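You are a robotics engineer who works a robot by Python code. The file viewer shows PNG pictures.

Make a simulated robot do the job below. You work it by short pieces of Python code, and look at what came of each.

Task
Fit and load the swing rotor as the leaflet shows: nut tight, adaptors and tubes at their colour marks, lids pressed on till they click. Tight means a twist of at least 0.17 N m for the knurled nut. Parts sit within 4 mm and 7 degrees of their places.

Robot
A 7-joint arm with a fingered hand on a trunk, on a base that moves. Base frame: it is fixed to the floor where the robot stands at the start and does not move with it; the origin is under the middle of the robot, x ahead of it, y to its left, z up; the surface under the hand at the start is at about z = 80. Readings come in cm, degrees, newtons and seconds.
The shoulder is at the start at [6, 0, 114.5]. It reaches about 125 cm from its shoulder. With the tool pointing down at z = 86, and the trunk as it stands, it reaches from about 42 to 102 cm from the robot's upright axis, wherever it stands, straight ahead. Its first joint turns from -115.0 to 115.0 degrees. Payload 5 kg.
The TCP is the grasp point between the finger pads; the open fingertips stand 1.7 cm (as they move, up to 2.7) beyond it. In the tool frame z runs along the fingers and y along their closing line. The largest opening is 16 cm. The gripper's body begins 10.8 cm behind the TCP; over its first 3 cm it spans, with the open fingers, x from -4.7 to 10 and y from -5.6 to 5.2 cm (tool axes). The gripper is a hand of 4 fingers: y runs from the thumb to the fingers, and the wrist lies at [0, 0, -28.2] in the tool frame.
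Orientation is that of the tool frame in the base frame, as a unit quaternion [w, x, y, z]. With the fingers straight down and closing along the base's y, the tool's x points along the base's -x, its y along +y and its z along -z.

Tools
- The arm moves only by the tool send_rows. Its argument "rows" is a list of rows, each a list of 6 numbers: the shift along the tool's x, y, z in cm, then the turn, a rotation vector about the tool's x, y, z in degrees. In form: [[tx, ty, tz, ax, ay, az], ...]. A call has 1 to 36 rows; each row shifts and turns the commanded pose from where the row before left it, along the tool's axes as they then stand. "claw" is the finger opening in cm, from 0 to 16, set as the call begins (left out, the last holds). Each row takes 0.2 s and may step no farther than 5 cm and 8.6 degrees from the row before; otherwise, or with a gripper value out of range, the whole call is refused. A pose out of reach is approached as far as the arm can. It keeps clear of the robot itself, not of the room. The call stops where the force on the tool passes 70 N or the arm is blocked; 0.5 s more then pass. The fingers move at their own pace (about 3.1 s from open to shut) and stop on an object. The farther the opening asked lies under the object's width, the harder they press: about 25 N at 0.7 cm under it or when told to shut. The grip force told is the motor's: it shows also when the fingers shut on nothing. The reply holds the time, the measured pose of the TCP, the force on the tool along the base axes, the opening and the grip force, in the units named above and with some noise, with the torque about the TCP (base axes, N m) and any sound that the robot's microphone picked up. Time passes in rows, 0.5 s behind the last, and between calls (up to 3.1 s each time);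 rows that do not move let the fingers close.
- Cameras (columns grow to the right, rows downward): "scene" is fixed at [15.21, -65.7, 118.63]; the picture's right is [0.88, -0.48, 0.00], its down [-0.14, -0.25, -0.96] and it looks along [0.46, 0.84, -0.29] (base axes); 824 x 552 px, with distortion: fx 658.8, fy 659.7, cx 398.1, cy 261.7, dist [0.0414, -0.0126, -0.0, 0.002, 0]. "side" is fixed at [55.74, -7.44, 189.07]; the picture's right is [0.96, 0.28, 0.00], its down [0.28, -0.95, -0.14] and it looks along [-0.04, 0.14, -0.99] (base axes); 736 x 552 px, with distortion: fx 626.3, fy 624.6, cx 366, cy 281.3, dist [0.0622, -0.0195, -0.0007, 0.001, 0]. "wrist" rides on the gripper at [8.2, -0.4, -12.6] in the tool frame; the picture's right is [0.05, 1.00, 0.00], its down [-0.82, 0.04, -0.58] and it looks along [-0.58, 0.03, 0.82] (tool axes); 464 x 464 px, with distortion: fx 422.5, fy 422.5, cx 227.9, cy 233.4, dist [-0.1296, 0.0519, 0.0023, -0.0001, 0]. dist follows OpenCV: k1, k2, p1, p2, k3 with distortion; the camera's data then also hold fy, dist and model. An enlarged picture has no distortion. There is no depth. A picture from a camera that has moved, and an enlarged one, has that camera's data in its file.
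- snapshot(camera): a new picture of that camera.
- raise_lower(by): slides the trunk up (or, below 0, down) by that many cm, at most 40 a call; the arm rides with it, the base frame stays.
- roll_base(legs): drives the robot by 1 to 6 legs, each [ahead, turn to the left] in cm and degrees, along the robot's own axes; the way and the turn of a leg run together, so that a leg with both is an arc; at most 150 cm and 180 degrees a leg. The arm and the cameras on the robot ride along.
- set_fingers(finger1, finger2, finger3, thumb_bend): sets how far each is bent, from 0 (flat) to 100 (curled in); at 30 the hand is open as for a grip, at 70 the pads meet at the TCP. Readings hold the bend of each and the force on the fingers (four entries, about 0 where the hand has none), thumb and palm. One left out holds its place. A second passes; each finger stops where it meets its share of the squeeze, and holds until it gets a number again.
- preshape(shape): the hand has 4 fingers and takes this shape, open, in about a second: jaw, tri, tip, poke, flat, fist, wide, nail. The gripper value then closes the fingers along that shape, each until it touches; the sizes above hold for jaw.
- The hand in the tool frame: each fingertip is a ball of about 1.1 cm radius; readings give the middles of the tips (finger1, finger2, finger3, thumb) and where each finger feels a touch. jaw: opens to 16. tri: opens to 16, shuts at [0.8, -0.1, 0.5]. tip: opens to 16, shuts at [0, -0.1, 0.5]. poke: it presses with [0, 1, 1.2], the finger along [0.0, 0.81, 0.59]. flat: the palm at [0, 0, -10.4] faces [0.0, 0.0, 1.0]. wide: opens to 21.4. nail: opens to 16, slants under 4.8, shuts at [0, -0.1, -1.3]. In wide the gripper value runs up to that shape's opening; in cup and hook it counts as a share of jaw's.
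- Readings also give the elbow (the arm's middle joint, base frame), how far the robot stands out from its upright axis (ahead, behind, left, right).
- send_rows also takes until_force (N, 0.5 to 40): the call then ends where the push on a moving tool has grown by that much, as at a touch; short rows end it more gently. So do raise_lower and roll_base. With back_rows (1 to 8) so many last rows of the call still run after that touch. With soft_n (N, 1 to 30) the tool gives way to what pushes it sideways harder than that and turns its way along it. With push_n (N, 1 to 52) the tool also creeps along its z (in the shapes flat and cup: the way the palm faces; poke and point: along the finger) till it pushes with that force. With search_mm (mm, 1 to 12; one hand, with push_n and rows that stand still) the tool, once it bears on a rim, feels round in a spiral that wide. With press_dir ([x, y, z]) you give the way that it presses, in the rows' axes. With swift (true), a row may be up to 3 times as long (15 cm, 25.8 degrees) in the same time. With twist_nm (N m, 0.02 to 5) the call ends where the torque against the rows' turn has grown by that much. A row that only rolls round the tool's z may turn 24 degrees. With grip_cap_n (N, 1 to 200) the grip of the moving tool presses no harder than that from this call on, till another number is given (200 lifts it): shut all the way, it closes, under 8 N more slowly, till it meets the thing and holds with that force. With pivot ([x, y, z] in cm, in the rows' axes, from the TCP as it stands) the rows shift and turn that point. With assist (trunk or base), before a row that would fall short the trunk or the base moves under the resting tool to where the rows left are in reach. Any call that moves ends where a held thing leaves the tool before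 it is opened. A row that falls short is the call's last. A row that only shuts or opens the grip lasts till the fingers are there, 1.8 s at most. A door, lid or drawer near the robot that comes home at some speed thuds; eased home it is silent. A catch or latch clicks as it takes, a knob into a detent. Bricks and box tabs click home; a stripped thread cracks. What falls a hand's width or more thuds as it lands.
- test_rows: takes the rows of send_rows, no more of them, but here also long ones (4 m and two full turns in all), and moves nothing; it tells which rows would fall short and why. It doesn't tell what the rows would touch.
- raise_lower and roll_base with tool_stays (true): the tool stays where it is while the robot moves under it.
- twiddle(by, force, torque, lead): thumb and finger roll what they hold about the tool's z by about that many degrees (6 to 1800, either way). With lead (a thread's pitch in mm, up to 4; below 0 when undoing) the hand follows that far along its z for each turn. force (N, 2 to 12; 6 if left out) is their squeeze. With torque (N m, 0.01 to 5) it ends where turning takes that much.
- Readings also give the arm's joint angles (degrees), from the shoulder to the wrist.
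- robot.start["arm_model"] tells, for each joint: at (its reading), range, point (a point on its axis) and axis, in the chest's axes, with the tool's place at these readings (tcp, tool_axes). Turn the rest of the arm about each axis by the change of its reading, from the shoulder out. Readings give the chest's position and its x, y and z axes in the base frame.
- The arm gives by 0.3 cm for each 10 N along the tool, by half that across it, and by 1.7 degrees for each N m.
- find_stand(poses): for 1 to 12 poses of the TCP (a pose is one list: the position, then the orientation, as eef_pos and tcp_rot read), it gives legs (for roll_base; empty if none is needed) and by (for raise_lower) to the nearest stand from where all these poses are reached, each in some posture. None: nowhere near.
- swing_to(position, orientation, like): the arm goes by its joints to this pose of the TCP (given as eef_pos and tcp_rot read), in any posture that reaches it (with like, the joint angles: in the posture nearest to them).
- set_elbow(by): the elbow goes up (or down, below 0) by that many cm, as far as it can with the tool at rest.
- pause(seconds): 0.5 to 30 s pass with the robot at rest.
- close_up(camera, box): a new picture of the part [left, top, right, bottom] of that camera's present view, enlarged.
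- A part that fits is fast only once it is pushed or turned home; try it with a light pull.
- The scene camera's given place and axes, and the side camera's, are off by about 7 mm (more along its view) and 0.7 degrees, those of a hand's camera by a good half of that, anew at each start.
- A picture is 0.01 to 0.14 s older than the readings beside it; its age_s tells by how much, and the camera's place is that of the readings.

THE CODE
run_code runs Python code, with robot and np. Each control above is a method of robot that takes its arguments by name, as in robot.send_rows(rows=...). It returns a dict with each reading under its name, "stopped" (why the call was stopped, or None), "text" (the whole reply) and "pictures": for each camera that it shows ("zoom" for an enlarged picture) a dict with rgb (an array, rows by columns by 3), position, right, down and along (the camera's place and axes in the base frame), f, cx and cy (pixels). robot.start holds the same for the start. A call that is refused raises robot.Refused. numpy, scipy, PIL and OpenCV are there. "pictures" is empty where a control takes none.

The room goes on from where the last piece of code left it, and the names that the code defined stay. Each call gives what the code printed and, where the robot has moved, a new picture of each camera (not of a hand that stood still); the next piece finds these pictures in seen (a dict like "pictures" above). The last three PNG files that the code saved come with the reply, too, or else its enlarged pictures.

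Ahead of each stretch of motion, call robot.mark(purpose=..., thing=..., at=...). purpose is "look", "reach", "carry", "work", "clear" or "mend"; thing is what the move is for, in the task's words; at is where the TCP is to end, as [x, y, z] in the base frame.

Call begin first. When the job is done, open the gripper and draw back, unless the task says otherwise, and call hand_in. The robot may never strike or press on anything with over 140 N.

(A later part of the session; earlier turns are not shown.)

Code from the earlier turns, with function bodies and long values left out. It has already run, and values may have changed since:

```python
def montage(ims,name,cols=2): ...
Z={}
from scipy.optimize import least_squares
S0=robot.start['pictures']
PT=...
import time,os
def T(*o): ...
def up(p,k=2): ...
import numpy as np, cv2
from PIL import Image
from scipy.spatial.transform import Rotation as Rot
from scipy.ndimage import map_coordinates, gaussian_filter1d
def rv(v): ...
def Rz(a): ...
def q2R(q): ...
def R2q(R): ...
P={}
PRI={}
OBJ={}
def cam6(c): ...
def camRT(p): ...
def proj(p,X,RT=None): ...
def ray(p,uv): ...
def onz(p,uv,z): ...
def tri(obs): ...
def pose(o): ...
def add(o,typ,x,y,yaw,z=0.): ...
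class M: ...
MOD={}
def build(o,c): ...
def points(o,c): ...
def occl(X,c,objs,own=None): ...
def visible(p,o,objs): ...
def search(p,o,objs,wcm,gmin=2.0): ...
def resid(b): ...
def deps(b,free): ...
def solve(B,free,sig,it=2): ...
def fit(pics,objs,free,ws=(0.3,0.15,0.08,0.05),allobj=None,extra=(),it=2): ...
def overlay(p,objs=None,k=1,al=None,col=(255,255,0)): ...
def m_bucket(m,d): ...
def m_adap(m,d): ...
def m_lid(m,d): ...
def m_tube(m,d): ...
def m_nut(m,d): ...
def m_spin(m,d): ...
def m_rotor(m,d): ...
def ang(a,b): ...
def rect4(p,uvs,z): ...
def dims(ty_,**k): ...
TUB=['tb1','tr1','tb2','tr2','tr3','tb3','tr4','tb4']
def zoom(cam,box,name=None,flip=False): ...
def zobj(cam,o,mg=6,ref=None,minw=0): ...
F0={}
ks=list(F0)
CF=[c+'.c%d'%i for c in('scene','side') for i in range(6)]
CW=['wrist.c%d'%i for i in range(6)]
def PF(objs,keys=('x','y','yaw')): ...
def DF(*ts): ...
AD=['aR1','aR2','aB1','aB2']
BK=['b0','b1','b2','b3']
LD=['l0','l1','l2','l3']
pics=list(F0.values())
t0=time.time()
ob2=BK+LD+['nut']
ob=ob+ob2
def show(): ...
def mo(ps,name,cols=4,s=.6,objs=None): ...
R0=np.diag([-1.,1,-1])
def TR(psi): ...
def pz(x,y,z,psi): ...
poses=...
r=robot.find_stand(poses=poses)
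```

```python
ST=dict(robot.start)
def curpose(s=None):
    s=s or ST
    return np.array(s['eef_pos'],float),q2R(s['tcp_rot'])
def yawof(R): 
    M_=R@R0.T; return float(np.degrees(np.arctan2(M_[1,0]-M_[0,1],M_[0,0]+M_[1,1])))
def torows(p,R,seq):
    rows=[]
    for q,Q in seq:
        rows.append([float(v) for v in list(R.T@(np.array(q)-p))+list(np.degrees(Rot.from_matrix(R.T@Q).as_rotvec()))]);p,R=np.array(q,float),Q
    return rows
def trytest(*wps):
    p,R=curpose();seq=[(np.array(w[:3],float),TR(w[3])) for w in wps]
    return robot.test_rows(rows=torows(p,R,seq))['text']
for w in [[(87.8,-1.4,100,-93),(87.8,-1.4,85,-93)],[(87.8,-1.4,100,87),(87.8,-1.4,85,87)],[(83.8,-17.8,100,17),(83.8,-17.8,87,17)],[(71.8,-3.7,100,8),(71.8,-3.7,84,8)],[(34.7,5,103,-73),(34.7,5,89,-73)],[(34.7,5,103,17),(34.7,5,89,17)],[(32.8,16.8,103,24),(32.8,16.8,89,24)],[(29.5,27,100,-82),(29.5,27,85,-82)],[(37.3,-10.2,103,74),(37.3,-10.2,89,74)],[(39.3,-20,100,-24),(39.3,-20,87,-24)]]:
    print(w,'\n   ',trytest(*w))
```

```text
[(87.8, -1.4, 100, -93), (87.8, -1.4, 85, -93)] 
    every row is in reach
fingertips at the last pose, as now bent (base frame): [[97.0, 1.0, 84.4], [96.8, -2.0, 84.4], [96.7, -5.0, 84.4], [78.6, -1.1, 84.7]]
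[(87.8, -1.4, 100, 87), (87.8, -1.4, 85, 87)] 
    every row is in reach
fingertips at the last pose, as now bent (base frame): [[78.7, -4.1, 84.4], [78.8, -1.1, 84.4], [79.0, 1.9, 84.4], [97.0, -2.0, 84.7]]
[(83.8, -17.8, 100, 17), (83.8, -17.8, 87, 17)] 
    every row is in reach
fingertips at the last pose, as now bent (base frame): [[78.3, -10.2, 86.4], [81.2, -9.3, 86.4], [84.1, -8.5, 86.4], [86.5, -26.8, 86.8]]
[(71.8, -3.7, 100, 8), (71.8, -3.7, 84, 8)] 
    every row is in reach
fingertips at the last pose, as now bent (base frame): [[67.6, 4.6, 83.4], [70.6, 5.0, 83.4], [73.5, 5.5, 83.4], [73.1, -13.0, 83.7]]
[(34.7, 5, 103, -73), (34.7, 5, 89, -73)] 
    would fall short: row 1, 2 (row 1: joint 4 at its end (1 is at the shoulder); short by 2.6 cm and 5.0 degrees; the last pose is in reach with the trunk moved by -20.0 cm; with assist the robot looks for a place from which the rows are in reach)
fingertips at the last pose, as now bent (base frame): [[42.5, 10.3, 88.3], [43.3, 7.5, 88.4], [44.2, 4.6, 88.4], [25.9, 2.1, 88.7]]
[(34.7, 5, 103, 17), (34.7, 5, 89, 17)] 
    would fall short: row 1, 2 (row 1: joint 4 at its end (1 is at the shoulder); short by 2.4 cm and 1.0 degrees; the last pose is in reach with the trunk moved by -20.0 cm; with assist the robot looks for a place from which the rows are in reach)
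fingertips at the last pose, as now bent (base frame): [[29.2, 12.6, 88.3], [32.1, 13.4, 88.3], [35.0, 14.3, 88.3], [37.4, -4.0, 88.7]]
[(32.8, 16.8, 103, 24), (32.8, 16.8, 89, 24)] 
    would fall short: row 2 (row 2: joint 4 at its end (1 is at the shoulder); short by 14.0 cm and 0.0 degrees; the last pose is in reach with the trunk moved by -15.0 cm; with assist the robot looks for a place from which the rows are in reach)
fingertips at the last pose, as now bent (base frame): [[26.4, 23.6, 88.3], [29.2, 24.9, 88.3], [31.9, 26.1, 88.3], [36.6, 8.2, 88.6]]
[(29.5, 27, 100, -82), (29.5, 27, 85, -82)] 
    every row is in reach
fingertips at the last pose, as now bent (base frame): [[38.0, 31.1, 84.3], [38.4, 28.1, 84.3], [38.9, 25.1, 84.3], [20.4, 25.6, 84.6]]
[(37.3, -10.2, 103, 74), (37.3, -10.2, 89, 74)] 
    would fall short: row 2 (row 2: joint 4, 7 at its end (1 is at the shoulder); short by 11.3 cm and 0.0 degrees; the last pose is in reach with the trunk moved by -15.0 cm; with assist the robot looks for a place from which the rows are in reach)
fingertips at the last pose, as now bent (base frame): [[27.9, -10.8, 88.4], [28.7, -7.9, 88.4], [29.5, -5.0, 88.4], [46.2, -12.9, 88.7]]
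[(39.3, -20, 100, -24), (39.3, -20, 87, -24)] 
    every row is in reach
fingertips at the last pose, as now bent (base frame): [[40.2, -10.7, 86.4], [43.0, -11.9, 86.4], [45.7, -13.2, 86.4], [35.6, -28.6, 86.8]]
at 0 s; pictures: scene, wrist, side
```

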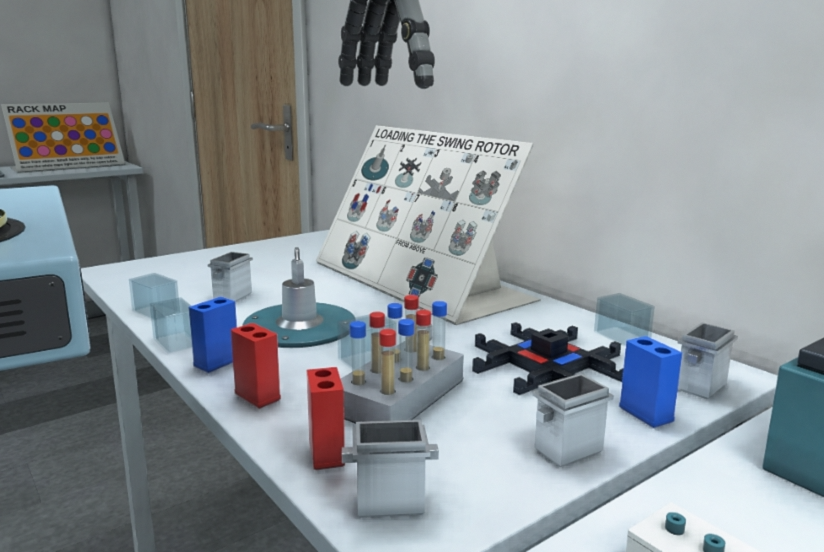

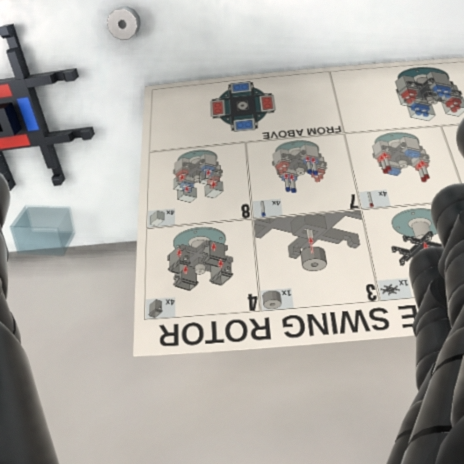

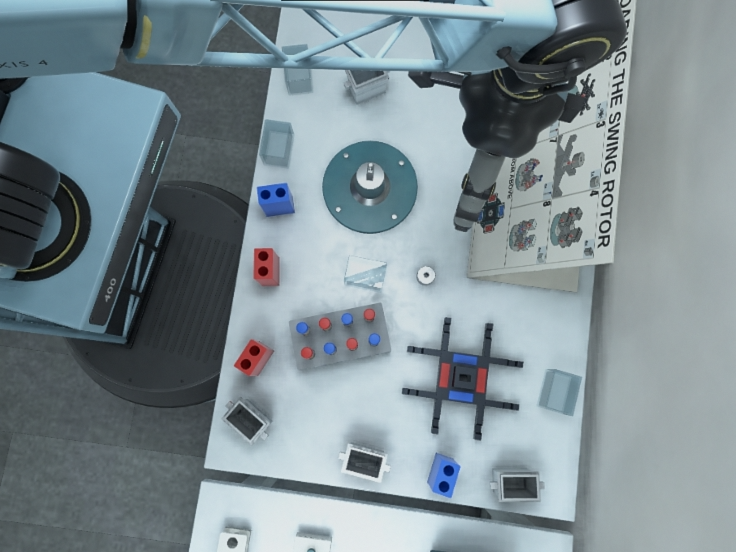

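```python
W0=[zoom('wrist',b) for b in ([0,15,110,195],[90,0,160,60],[0,190,100,270])]
for p in W0: p['shot']='s0';p['objs']=list(OBJ)
HAND0=[(dict(robot.start),Z['sc_hand'],zoom('side',[435,175,505,245]))]
LOG=[]
CMD=[np.array(ST['eef_pos']),q2R(ST['tcp_rot'])]
def upd(r,tag=''):
    global ST
    ST=r;LOG.append((tag,{k:v for k,v in r.items() if k!='pictures'}))
    p,R=curpose()
    e=np.degrees(Rot.from_matrix(R@TR(yawof(R)).T).as_rotvec())
    print(tag,'t',r['time_s'],'pos',p,'psi %.1f'%yawof(R),'tilt',e[:2],'F',r['ft_force'],'M',r['ft_torque'],'gap',r['finger_gap'],'grip',r['grip_force'],'ff',r['finger forces'],'STOP:' if r['stopped'] else '',r['stopped'] or '')
    for l in r['text'].split('\n'):
        if not any(l.startswith(k) for k in ('time_s','eef_pos','tcp_rot','ft_','finger','grip_force','shape','bend','joint angles','elbow','trunk','robot x','stands out','chest')): print('   >',l)
    return r
def sync():
    p,R=curpose();CMD[0]=p;CMD[1]=R
def send(seq,tag='',**k):
    rows=torows(CMD[0],CMD[1],seq)
    r=robot.send_rows(rows=rows,**k);upd(r,tag)
    if r['stopped'] or k.get('push_n') or k.get('soft_n'): sync()
    else:
        CMD[0]=np.array(seq[-1][0],float);CMD[1]=seq[-1][1]
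        p,R=curpose();print('    err',p-CMD[0],np.degrees(Rot.from_matrix(R@CMD[1].T).as_rotvec()))
    return r
def path(wps,psi=None,tilt=None,v=4.0,w=8.0,rad=6.,turn=(0.0,1.0),vend=None,R1=None):
    """rounded path from the commanded pose through wps; the yaw runs between the fractions 'turn' of the way"""
    pts=[CMD[0]]+[np.array(q,float) for q in wps];D=[pts[0]]
    for i in range(1,len(pts)-1):
        a,b,c=pts[i-1:i+2];la,lc=np.linalg.norm(b-a),np.linalg.norm(c-b)
        ra=min(rad,la*(0.6 if i==1 else 0.5));rc=min(rad,lc*(0.6 if i==len(pts)-2 else 0.5))
        A=b+(a-b)*ra/la;C=b+(c-b)*rc/lc
        D+=list(np.linspace(D[-1],A,40)[1:])+[(1-u)**2*A+2*u*(1-u)*b+u*u*C for u in np.linspace(0,1,30)[1:]]
    D+=list(np.linspace(D[-1],pts[-1],60)[1:]);D=np.array(D)
    s=np.r_[0,np.cumsum(np.linalg.norm(np.diff(D,axis=0),axis=1)+1e-9)]
    S=np.linspace(0,s[-1],600);D=np.stack([np.interp(S,s,D[:,i]) for i in range(3)],1);u=S/S[-1]
    p0=yawof(CMD[1]);p0+=360*round((PSI[0]-p0)/360)
    if R1 is not None:
        p1=yawof(R1);p1+=360*round(((psi if psi is not None else p0)-p1)/360);t1=Rot.from_matrix(TR(p1).T@R1).as_rotvec()
    else: p1=p0 if psi is None else psi;t1=np.zeros(3)
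    t0=Rot.from_matrix(TR(p0).T@CMD[1]).as_rotvec()
    f=np.clip((u-turn[0])/(turn[1]-turn[0]),0,1);f=0.5*f+0.5*f*f*(3-2*f)
    dA=np.hypot(p1-p0,np.degrees(np.linalg.norm(t1-t0)))
    c=np.r_[0,np.cumsum(np.maximum(np.diff(S)/v,np.diff(f)*dA/w)+1e-9)]
    for n in range(max(1,int(np.ceil(c[-1]))),80):
        k=np.arange(n)+.5;st=np.minimum(1,np.minimum(k/2.0,(n-k)/2.5))
        if st.sum()>=c[-1]: break
    T_=np.cumsum(st)/st.sum()*c[-1];seq=[]
    for t in T_:
        ff=np.interp(t,c,f);seq.append((np.array([np.interp(t,c,D[:,i]) for i in range(3)]),TR(p0+(p1-p0)*ff)@Rot.from_rotvec(t0+(t1-t0)*ff).as_matrix()))
    return seq,p1
PSI=[0.]
def go(wps,psi=None,tag='go',hold=0,kw={},test=True,**k):
    seq,p1=path(wps,psi,**k);seq+=[seq[-1]]*hold
    if test and len(seq)<=36:
        t=robot.test_rows(rows=torows(CMD[0],CMD[1],seq))['text']
        if 'every row is in reach' not in t: print(t);raise RuntimeError('reach')
    while seq:
        r=send(seq[:36],tag+'[%d]'%len(seq),**kw);seq=seq[36:]
        if r['stopped']: break
    y=yawof(CMD[1]);PSI[0]=y+360*round((p1-y)/360)
    return r
robot.mark(purpose='reach',thing='rotor',at=[71.8,-3.7,84.6])
upd(robot.roll_base(legs=[[-8,0]]),'base');print(ST['robot x, y, heading'])
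upd(robot.preshape(shape='tip'),'tip');print(ST['fingertips'],ST['bend'])
sync()
```

```text
base t 1.1 pos [ 53.86  22.97 116.31] psi 0.0 tilt [0. 0.] F [0.4, -0.7, -0.5] M [0.0, 0.06, -0.03] gap 15.98 grip 0.0 ff [0.0, 0.0, 0.0, 0.1, 0.1, 0.0]  
[-7.7, -0.06, 0.0]
tip t 2.0 pos [ 53.78  22.95 116.49] psi 0.0 tilt [0.11 0.  ] F [-0.5, 0.7, 0.2] M [0.0, 0.0, 0.01] gap 15.98 grip 0.0 ff [0.1, 0.0, 0.1, 0.0, 0.0, 0.0]  
[[2.94, 12.19, -1.36], [-0.07, 9.02, 0.63], [-2.96, 12.17, -1.21], [-0.02, -9.3, 0.37]] [4.0, 30.0, 4.0, 26.0]
at 2 s; pictures: scene, wrist, side, 088_zoom.png, 089_zoom.png, 090_zoom.png
```

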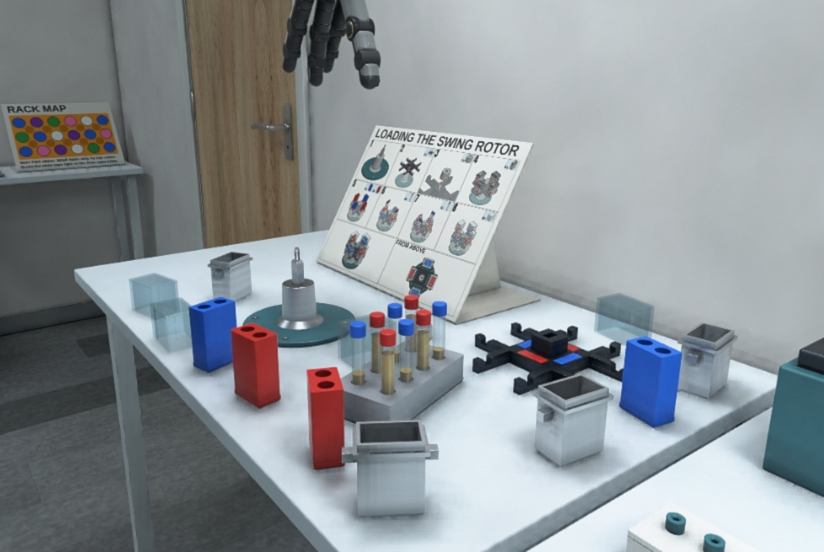

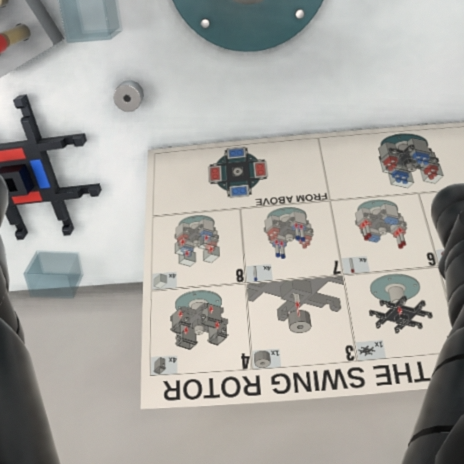

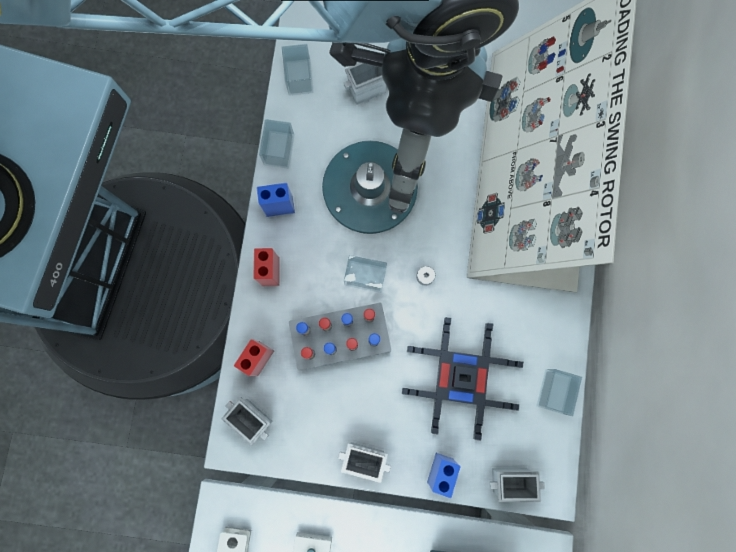

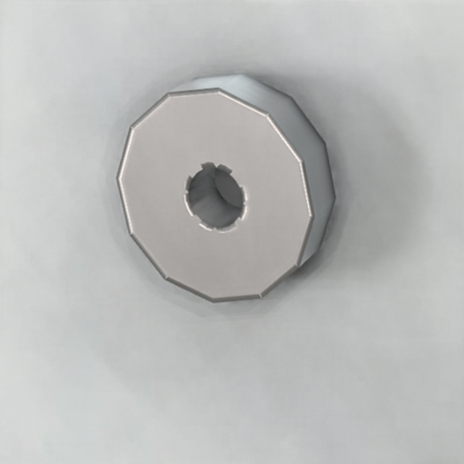

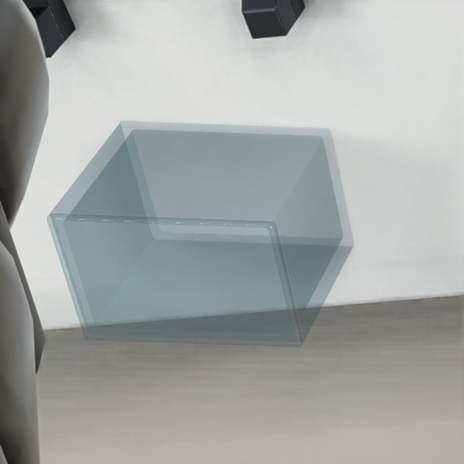

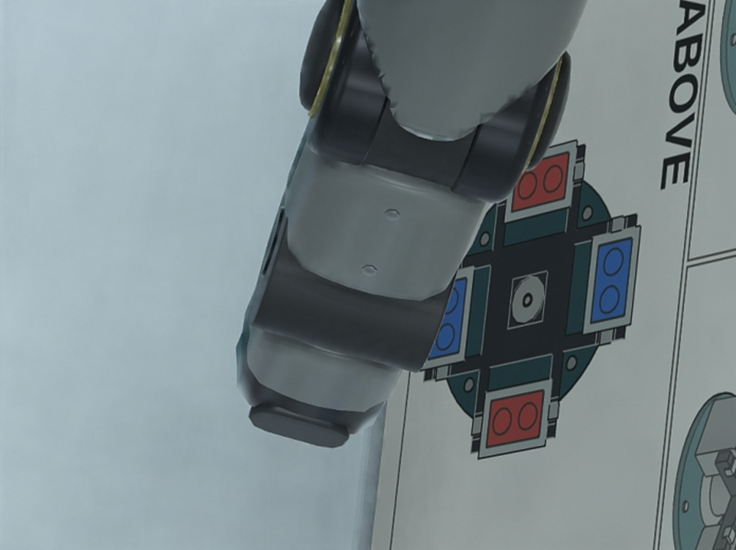

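```python
WP=list(W0);NS=[0]
def fingcaps(s=None):
    s=s or ST;p,R=curpose(s);caps=[]
    for i,tp in enumerate(s['fingertips']):
        tp=np.array(tp);sg=-1 if i==3 else 1;base=np.array([tp[0],sg*4.0,-12.])
        d=tp-base;L=np.linalg.norm(d);n=np.array([0,sg*abs(d[2]),-sg*d[1]])/L
        mid=base+d*0.6+n*np.sqrt(max(0.3,15.5**2-L*L))*0.42
        r=1.55 if i==3 else 1.35
        caps+=[(p+R@tp,p+R@mid,r),(p+R@mid,p+R@base,r+.6)]
    return caps
def wshot(objs,mg=10,minw=80,full=True):
    NS[0]+=1;sh='s%d'%NS[0]
    f=robot.snapshot(camera='wrist')['pictures']['wrist'];f['cam']='wrist';out=[f]
    for o in objs:
        p=zobj('wrist',o,mg,f,minw)
        if p is not None: out.append(p)
    for p in out: p['shot']=sh;p['objs']=list(OBJ);p['caps']=fingcaps();p['tcp']=curpose()
    for i in range(6): P[sh+'.c%d'%i]=0.;PRI[sh+'.c%d'%i]=(0,0.04 if i<3 else 0.08)
    return out
for i in range(6): P['s0.c%d'%i]=0.;PRI['s0.c%d'%i]=(0,0.04 if i<3 else 0.08)
W1=wshot(['rotor','nut','l3','l0','spin'])
for p in W1: print(p['position'],p['along'],p['right'])
F0['b0','side']=zobj('side','b0',minw=70);F0['l1','side']=zobj('side','l1',minw=70);F0['l0','side']=zobj('side','l0',minw=70)
for p in F0.values(): p['objs']=list(OBJ)
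go([(62,4,106),(71.8,-3.7,94)],8.2,kw=dict(claw=6.5),rad=10)
print(ST['fingertips'],ST['joint angles'])
W2=wshot(['rotor','l3','aB2'])
mo(W1[1:]+W2,'a.png',4,1)
```

```text
[ 45.59  22.69 129.05] [ 0.58  0.03 -0.82] [-0.05  1.   -0.  ]
[ 45.59  22.69 129.05] [ 0.58  0.03 -0.82] [-0.05  1.   -0.  ]
[ 45.59  22.69 129.05] [ 0.58  0.03 -0.82] [-0.05  1.   -0.  ]
[ 45.59  22.69 129.05] [ 0.58  0.03 -0.82] [-0.05  1.   -0.  ]
[ 45.59  22.69 129.05] [ 0.58  0.03 -0.82] [-0.05  1.   -0.  ]
[ 45.59  22.69 129.05] [ 0.58  0.03 -0.82] [-0.05  1.   -0.  ]
go[13] t 5.1 pos [71.98 -3.57 94.1 ] psi 8.3 tilt [-0.46 -0.03] F [1.0, -0.4, 0.0] M [0.03, 0.02, -0.01] gap 6.44 grip 0.0 ff [0.0, 0.0, 0.1, 0.0, 0.0, 0.0]  
   > joints allow a turn about the tool's z of: [310.0, -110.0]
    err [0.18 0.13 0.1 ] [-0.46 -0.03  0.06]
[[2.99, 12.52, -1.55], [-0.03, 4.3, 0.67], [-3.02, 12.55, -1.45], [-0.04, -4.55, 0.49]] [14.6, 42.6, 17.6, 89.5, -15.9, 50.3, -89.3]
at 5 s; pictures: scene, wrist, side, a.png
```

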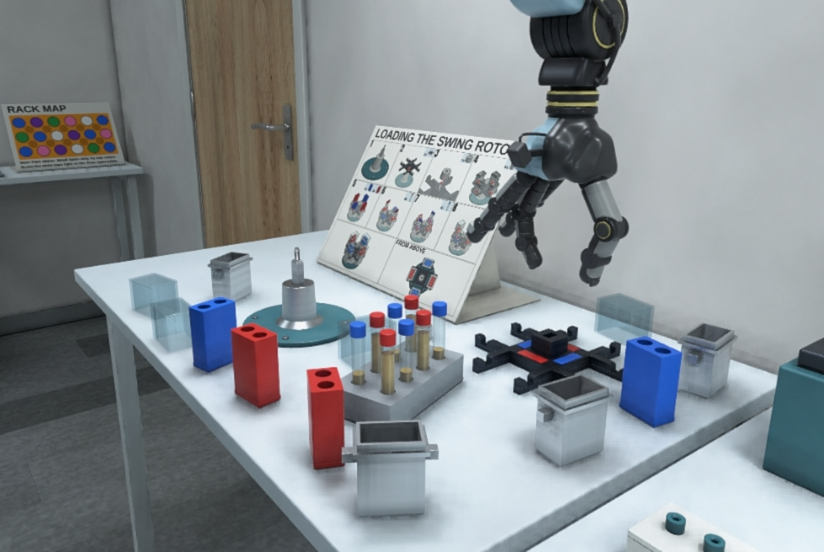

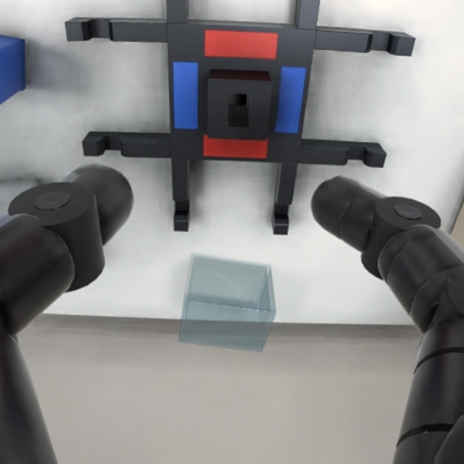

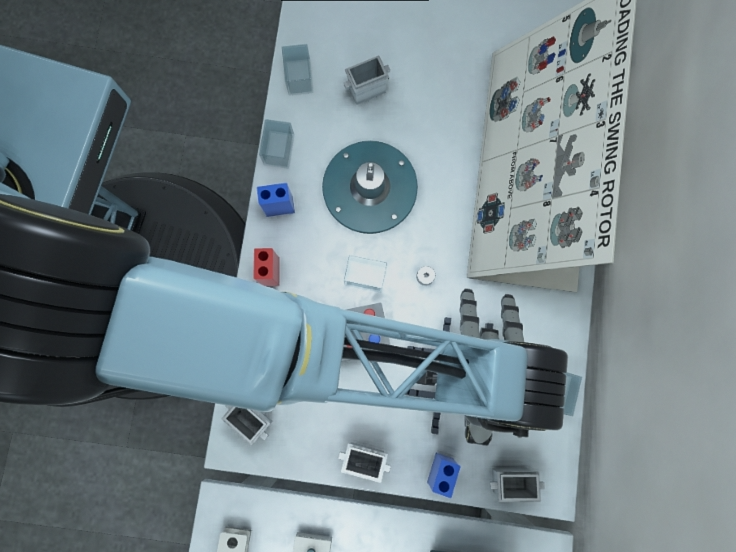

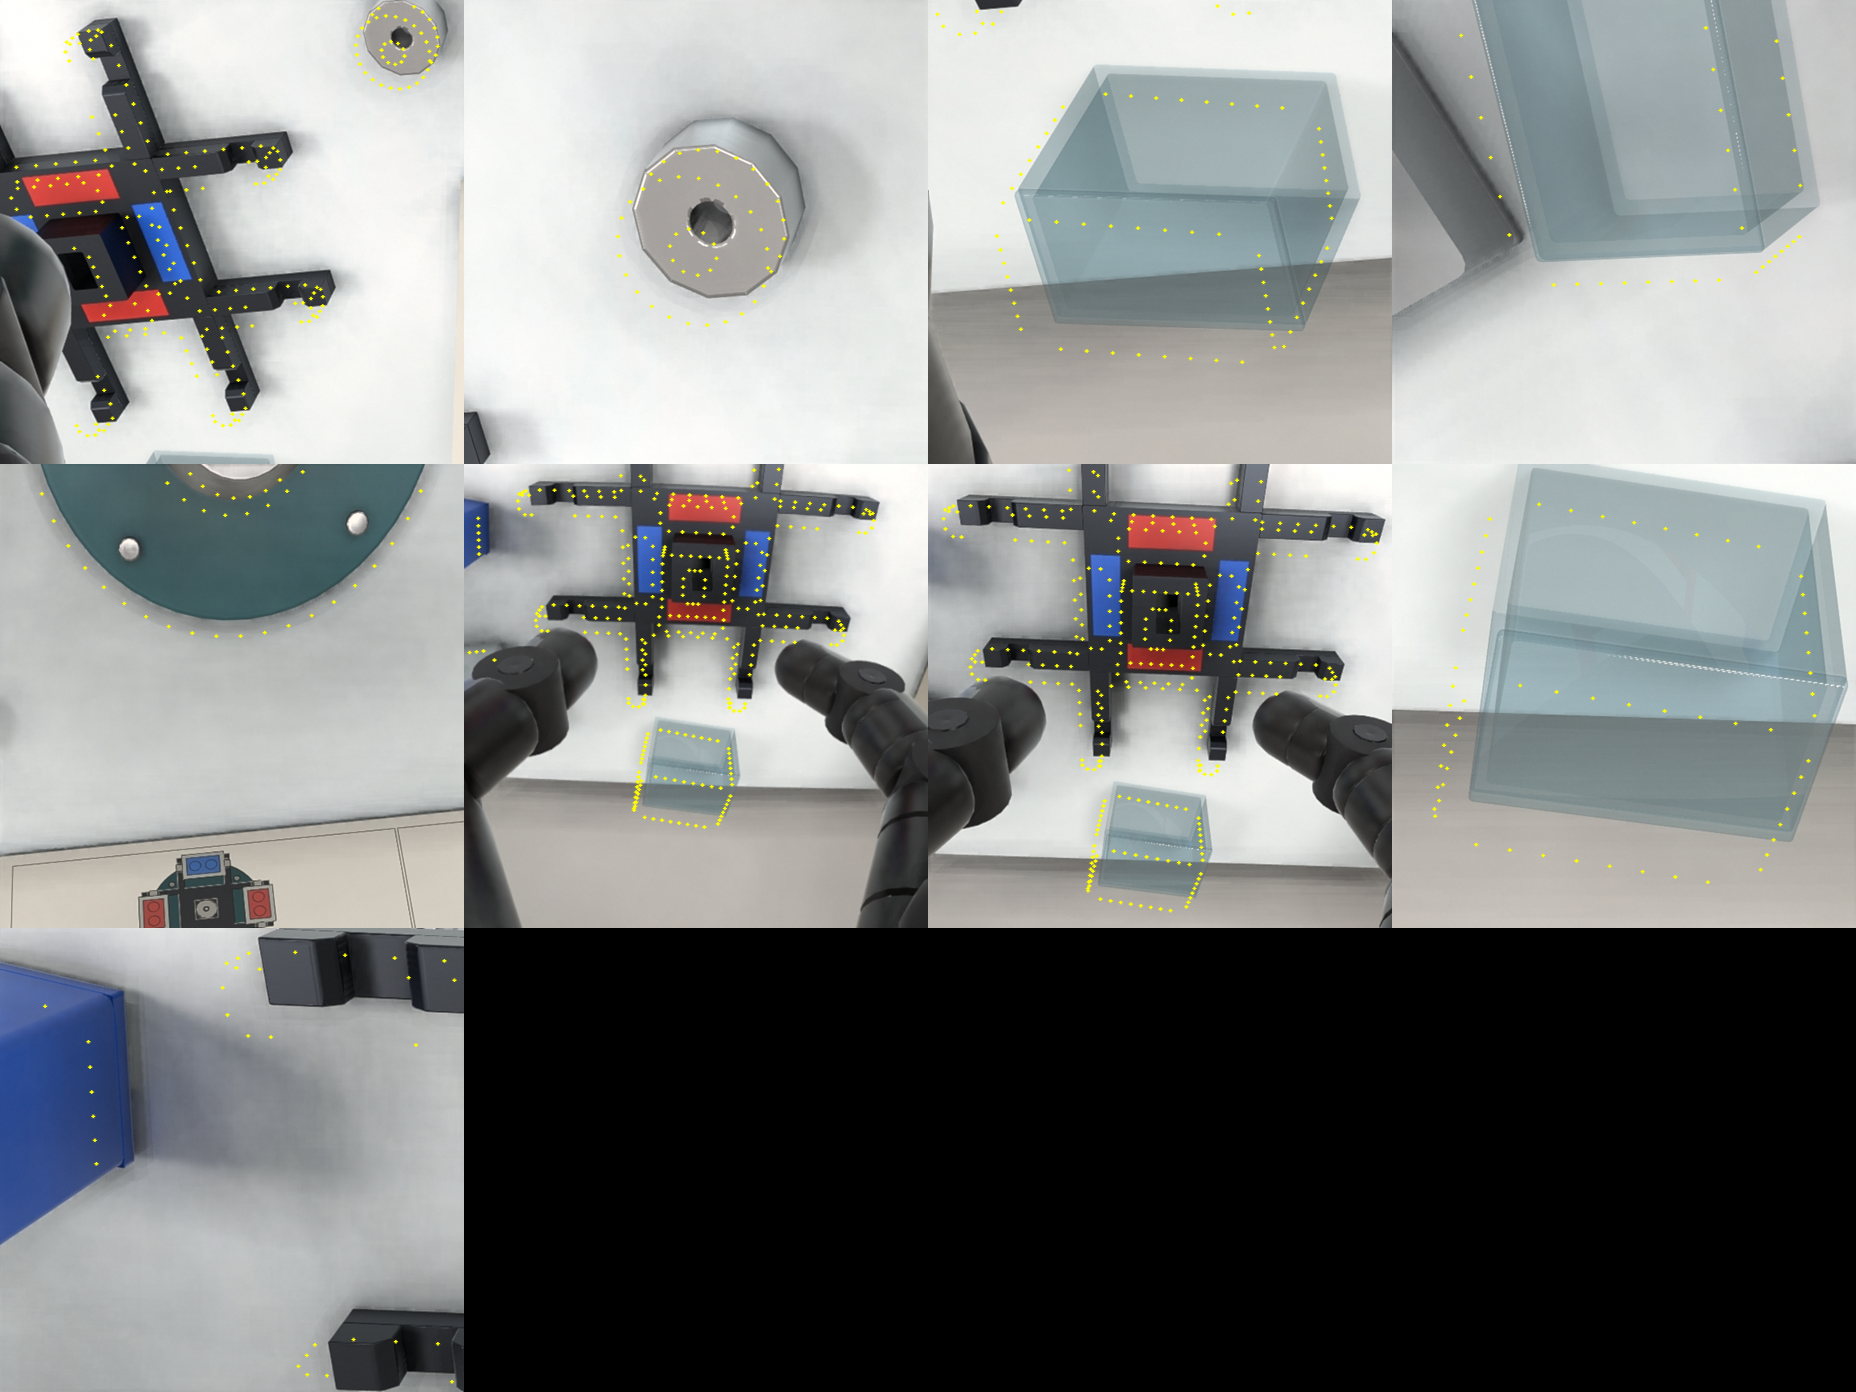

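```python
r=robot.snapshot(camera='scene');print(r['text']);print(r.keys())
def tipsW(s=None):
    s=s or ST;p,R=curpose(s);return np.array(s['fingertips'])@R.T+p
def ballbox(X,r=2.0): return [X+r*np.array(d) for d in ([1,0,0],[-1,0,0],[0,1,0],[0,-1,0],[0,0,1],[0,0,-1])]
tw=tipsW()
A=[zobj('wrist',ballbox(tw[i]),5,W2[0]) for i in(1,3)]+[zobj('scene',ballbox(tw[i],2.5),5) for i in(1,3)]
ims=[]
for p,i in zip(A,(1,3,1,3)):
    im=(255*(p['rgb']/255.)**0.6).astype(np.uint8).copy();R,t=camRT(p);u=proj(p,tw[i])[0];rr=(1.1 if i==1 else 1.3)*p['f']/((tw[i]-t)@R[:,2])
    cv2.circle(im,(int(u[0]),int(u[1])),int(rr),(255,255,0),1);ims.append(im);print(p['position'],p['along'])
montage(ims,'a.png',2)
for k in range(4):
    p=robot.snapshot(camera='wrist')['pictures']['wrist'];print(p['position'],np.array(p['along'])*100,np.array(p['right'])*100)
```

```text
taken
dict_keys(['stopped', 'text', 'taken', 'pictures'])
[ 63.78  -5.2  106.52] [ 0.57  0.11 -0.82]
[ 63.78  -5.2  106.52] [ 0.57  0.11 -0.82]
[ 15.21 -65.7  118.63] [ 0.46  0.84 -0.29]
[ 15.21 -65.7  118.63] [ 0.46  0.84 -0.29]
[ 63.78  -5.2  106.52] [ 56.69  10.66 -81.69] [-19.22  98.13  -0.52]
[ 63.78  -5.2  106.52] [ 56.69  10.66 -81.69] [-19.22  98.13  -0.52]
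[ 63.78  -5.2  106.52] [ 56.69  10.66 -81.69] [-19.22  98.13  -0.52]
[ 63.78  -5.2  106.52] [ 56.69  10.66 -81.69] [-19.22  98.13  -0.52]
at 5 s; pictures: a.png
```

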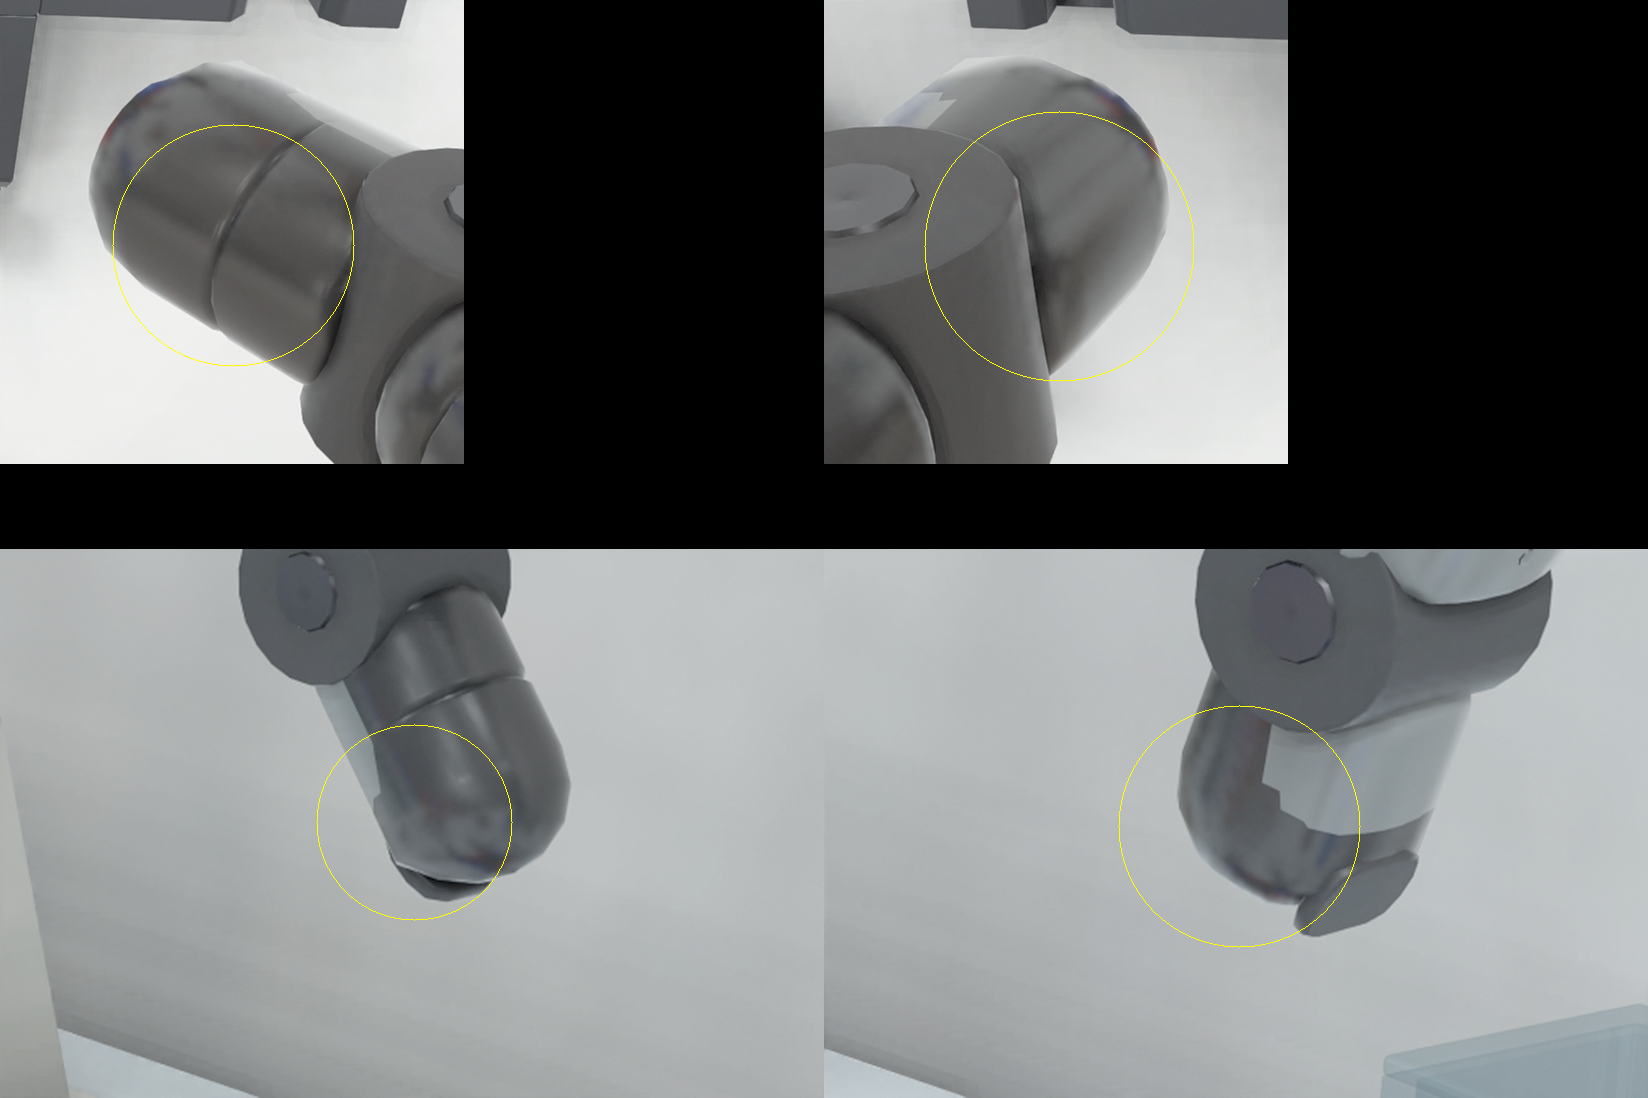

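```python
am=robot.start['arm_model'];Rt0=np.array(robot.start['chest axes']).T@np.array(am['tool_axes']).T
def rawRT(p):
    R=np.array([p['right'],p['down'],p['along']],float).T;U,_,Vt=np.linalg.svd(R);return U@Vt,np.array(p['position'],float)
U,_,Vt=np.linalg.svd(Rt0);Rt0=U@Vt
MR=Rt0.T@rawRT(S0['wrist'])[0];print(MR.T*100)
PAIRS=[(np.array(robot.start['eef_pos']),S0['wrist']),(np.array(LOG[1][1]['eef_pos']),W1[0]),(np.array(LOG[0][1]['eef_pos']),W1[0]),(np.array(LOG[2][1]['eef_pos']),W2[0])]
for e,p in PAIRS:
    R,t=rawRT(p);Rt=R@MR.T;print(Rt.T@(t-e))
MT=np.array([8.2,-0.4,-12.55])
def tcpof(p):
    R,t=rawRT(p);Rt=R@MR.T;return t-Rt@MT,Rt
p_,R_=tcpof(W2[0]);print(p_,yawof(R_),np.degrees(Rot.from_matrix(R_@CMD[1].T).as_rotvec()))
print(ST['pictures'].keys(), [ (v['position'],v.get('age_s')) for v in ST['pictures'].values()])
# ball marks
def fitball(p,c0,r0,a0,a1):
    g=p['rgb'].astype(float).mean(2);c=np.array(c0,float);r=r0
    for w in(30,14,8):
        pts=[]
        for a in np.radians(np.linspace(a0,a1,40)):
            s=np.arange(r-w,r+w,0.5);d=np.array([np.cos(a),np.sin(a)]);v=map_coordinates(g,[c[1]+s*d[1],c[0]+s*d[0]],order=1,mode='nearest')
            pts.append(c+s[gaussian_filter1d(v,2,order=1).argmax()]*d)
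        pts=np.array(pts);f=least_squares(lambda x:np.linalg.norm(pts-x[:2],axis=1)-x[2],[*c,r],loss='soft_l1').x;c,r=f[:2],f[2]
    return c,r
BL=[]
for p,i,c0,r0,a0,a1 in((A[0],1,(205,178),115,125,290),(A[1],3,(212,185),128,-120,40),(A[2],1,(475,240),93,-20,75),(A[3],3,(465,240),112,85,195)):
    c,r=fitball(p,c0,r0,a0,a1);R,t=camRT(p);print(c,r,r/p['f']*((tw[i]-t)@R[:,2]))
    BL.append((p,i,c))
```

```text
[[  5.18  99.87   0.08]
 [-81.54   4.28 -57.74]
 [-57.66   2.93  81.65]]
[  8.23  -0.55 -12.49]
[  8.19  -0.25 -12.56]
[  8.27  -0.27 -12.74]
[  8.35  -0.51 -12.41]
[71.84 -3.7  93.96] 8.113236065351137 [-0.26 -0.01 -0.09]
dict_keys([]) []
[209.91 187.24] 119.11327258420411 1.07579038141972
[203.71 199.73] 138.4108397909269 1.323663609332545
[477.71 238.3 ] 91.32259240423063 1.020066117978433
[472.84 234.9 ] 118.95085412491993 1.2769073867657987
at 5 s; pictures: none, as the robot has not moved
```

```python
def ptblock(p,Xf,uv,sd,dep):
    def fn():
        RT=camRT(p);X=Xf() if callable(Xf) else Xf
        return (proj(p,X,RT)[0]-np.array(uv))*((X-RT[1])@RT[0][:,2])/p['f']
    return dict(fn=fn,sd=sd,dep=[p['cam']+'.c',str(p.get('shot'))+'.c']+dep)
def opt(o,v): 
    def f():
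        R,t=pose(o);return t+R@np.array([P[OBJ[o]+':'+a] if isinstance(a,str) else a for a in v])
    return f
p_,R_=tcpof(W2[0]);ft=np.array(ST['fingertips']);ft[1,0]=0;ft[3,0]=0
EX=[ptblock(p,p_+R_@ft[i],c,0.05 if p['cam']=='wrist' else 0.07,[]) for p,i,c in BL]
# start pose, three fingers and thumb in the scene camera
p0_,R0_=tcpof(S0['wrist']);pp=Z['sc_hand']
for tp,c0,r0,a0,a1 in(([3,9.02,.65],(159,457),41,10,130),([0,9.02,.65],(262,456),41,10,130),([-3,9.02,.65],(363,455),41,10,130),([0,-9.26,.39],(606,455),56,80,180)):
    g=pp['rgb'].astype(float).mean(2);c=np.array(c0,float);r=r0
    for w in(10,6):
        pts=[]
        for a in np.radians(np.linspace(a0-10,a1+(40 if tp[1]>0 else 0),40)):
            s=np.arange(r-w,r+w,0.5);d=np.array([np.cos(a),np.sin(a)]);v=map_coordinates(g,[c[1]+s*d[1],c[0]+s*d[0]],order=1,mode='nearest');pts.append(c+s[gaussian_filter1d(v,2,order=1).argmax()]*d)
        pts=np.array(pts);f=least_squares(lambda x:np.linalg.norm(pts-x[:2],axis=1)-x[2],[*c,r],loss='soft_l1').x;c,r=f[:2],f[2]
    X=p0_+R0_@np.array(tp);print(c,r,proj(pp,X));EX.append(ptblock(pp,X,c,0.1,[]))
for p in W0+W1+W2:
    if p in [] : pass
for p in W0: p['caps']=fingcaps(robot.start)
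MAN=[ptblock(W2[0],opt('rotor',(0,0,'H')),(238.5,111),0.05,['rotor.','table']),ptblock(W1[2],opt('nut',(0,0,'h')),(247,221),0.05,['nut.','table']),ptblock(W0[1],opt('nut',(0,0,'h')),(216,196),0.05,['nut.','table']),
     ptblock(W2[0],opt('rotor',(-3.12,0,'h')),(241,44),0.05,['rotor.','table'])]
SH=lambda *ws:[w[0]['shot']+'.c%d'%i for w in ws for i in range(6)]
for k in list(PRI):
    if k[0]=='s' and k[1].isdigit(): PRI[k]=(0,0.015 if int(k[-1])<3 else 0.03)
ALLO=list(OBJ);pics=list(F0.values())
B=[b for p in pics for o in ALLO for b in [None if o in p.get('skip',()) else search(p,o,ALLO,0.07)] if b]
free=CF+CW+PF(ALLO)+['table']+DF('rotor','spin','adap','tube','bucket','lid','nut')
sd=solve(B+EX+MAN,free,0.03,it=6)
print(cam6('scene'),cam6('side'),cam6('wrist'),P['table']);print([np.round(resid(b),2) for b in EX+MAN])
mo(W0+W1[1:]+W2[:3],'a.png',4,1)
```

```text
[156.36 456.66] 40.744357600007895 [[145.11 491.78]]
[260.35 456.07] 40.44123618946929 [[247.09 490.93]]
[361.49 455.78] 39.850948644324156 [[346.41 490.1 ]]
[607.62 458.11] 54.46561471083056 [[589.88 494.74]]
[-0.27  1.08  1.65  0.54 -0.06 -0.2 ] [-0.08 -0.49  0.29  0.11  0.1   0.1 ] [ 0.12  0.21  0.22 -0.05  0.03  0.34] 79.87764286531844
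[array([0.03, 0.04]), array([-0.  , -0.03]), array([-0.1 , -0.04]), array([0.06, 0.08]), array([0.05, 0.03]), array([0.02, 0.04]), array([-0.  ,  0.03]), array([ 0.06, -0.06]), array([-0.02, -0.01]), array([-0.05, -0.03]), array([0.08, 0.01]), array([-0.02,  0.02])]
at 5 s; pictures: a.png
```

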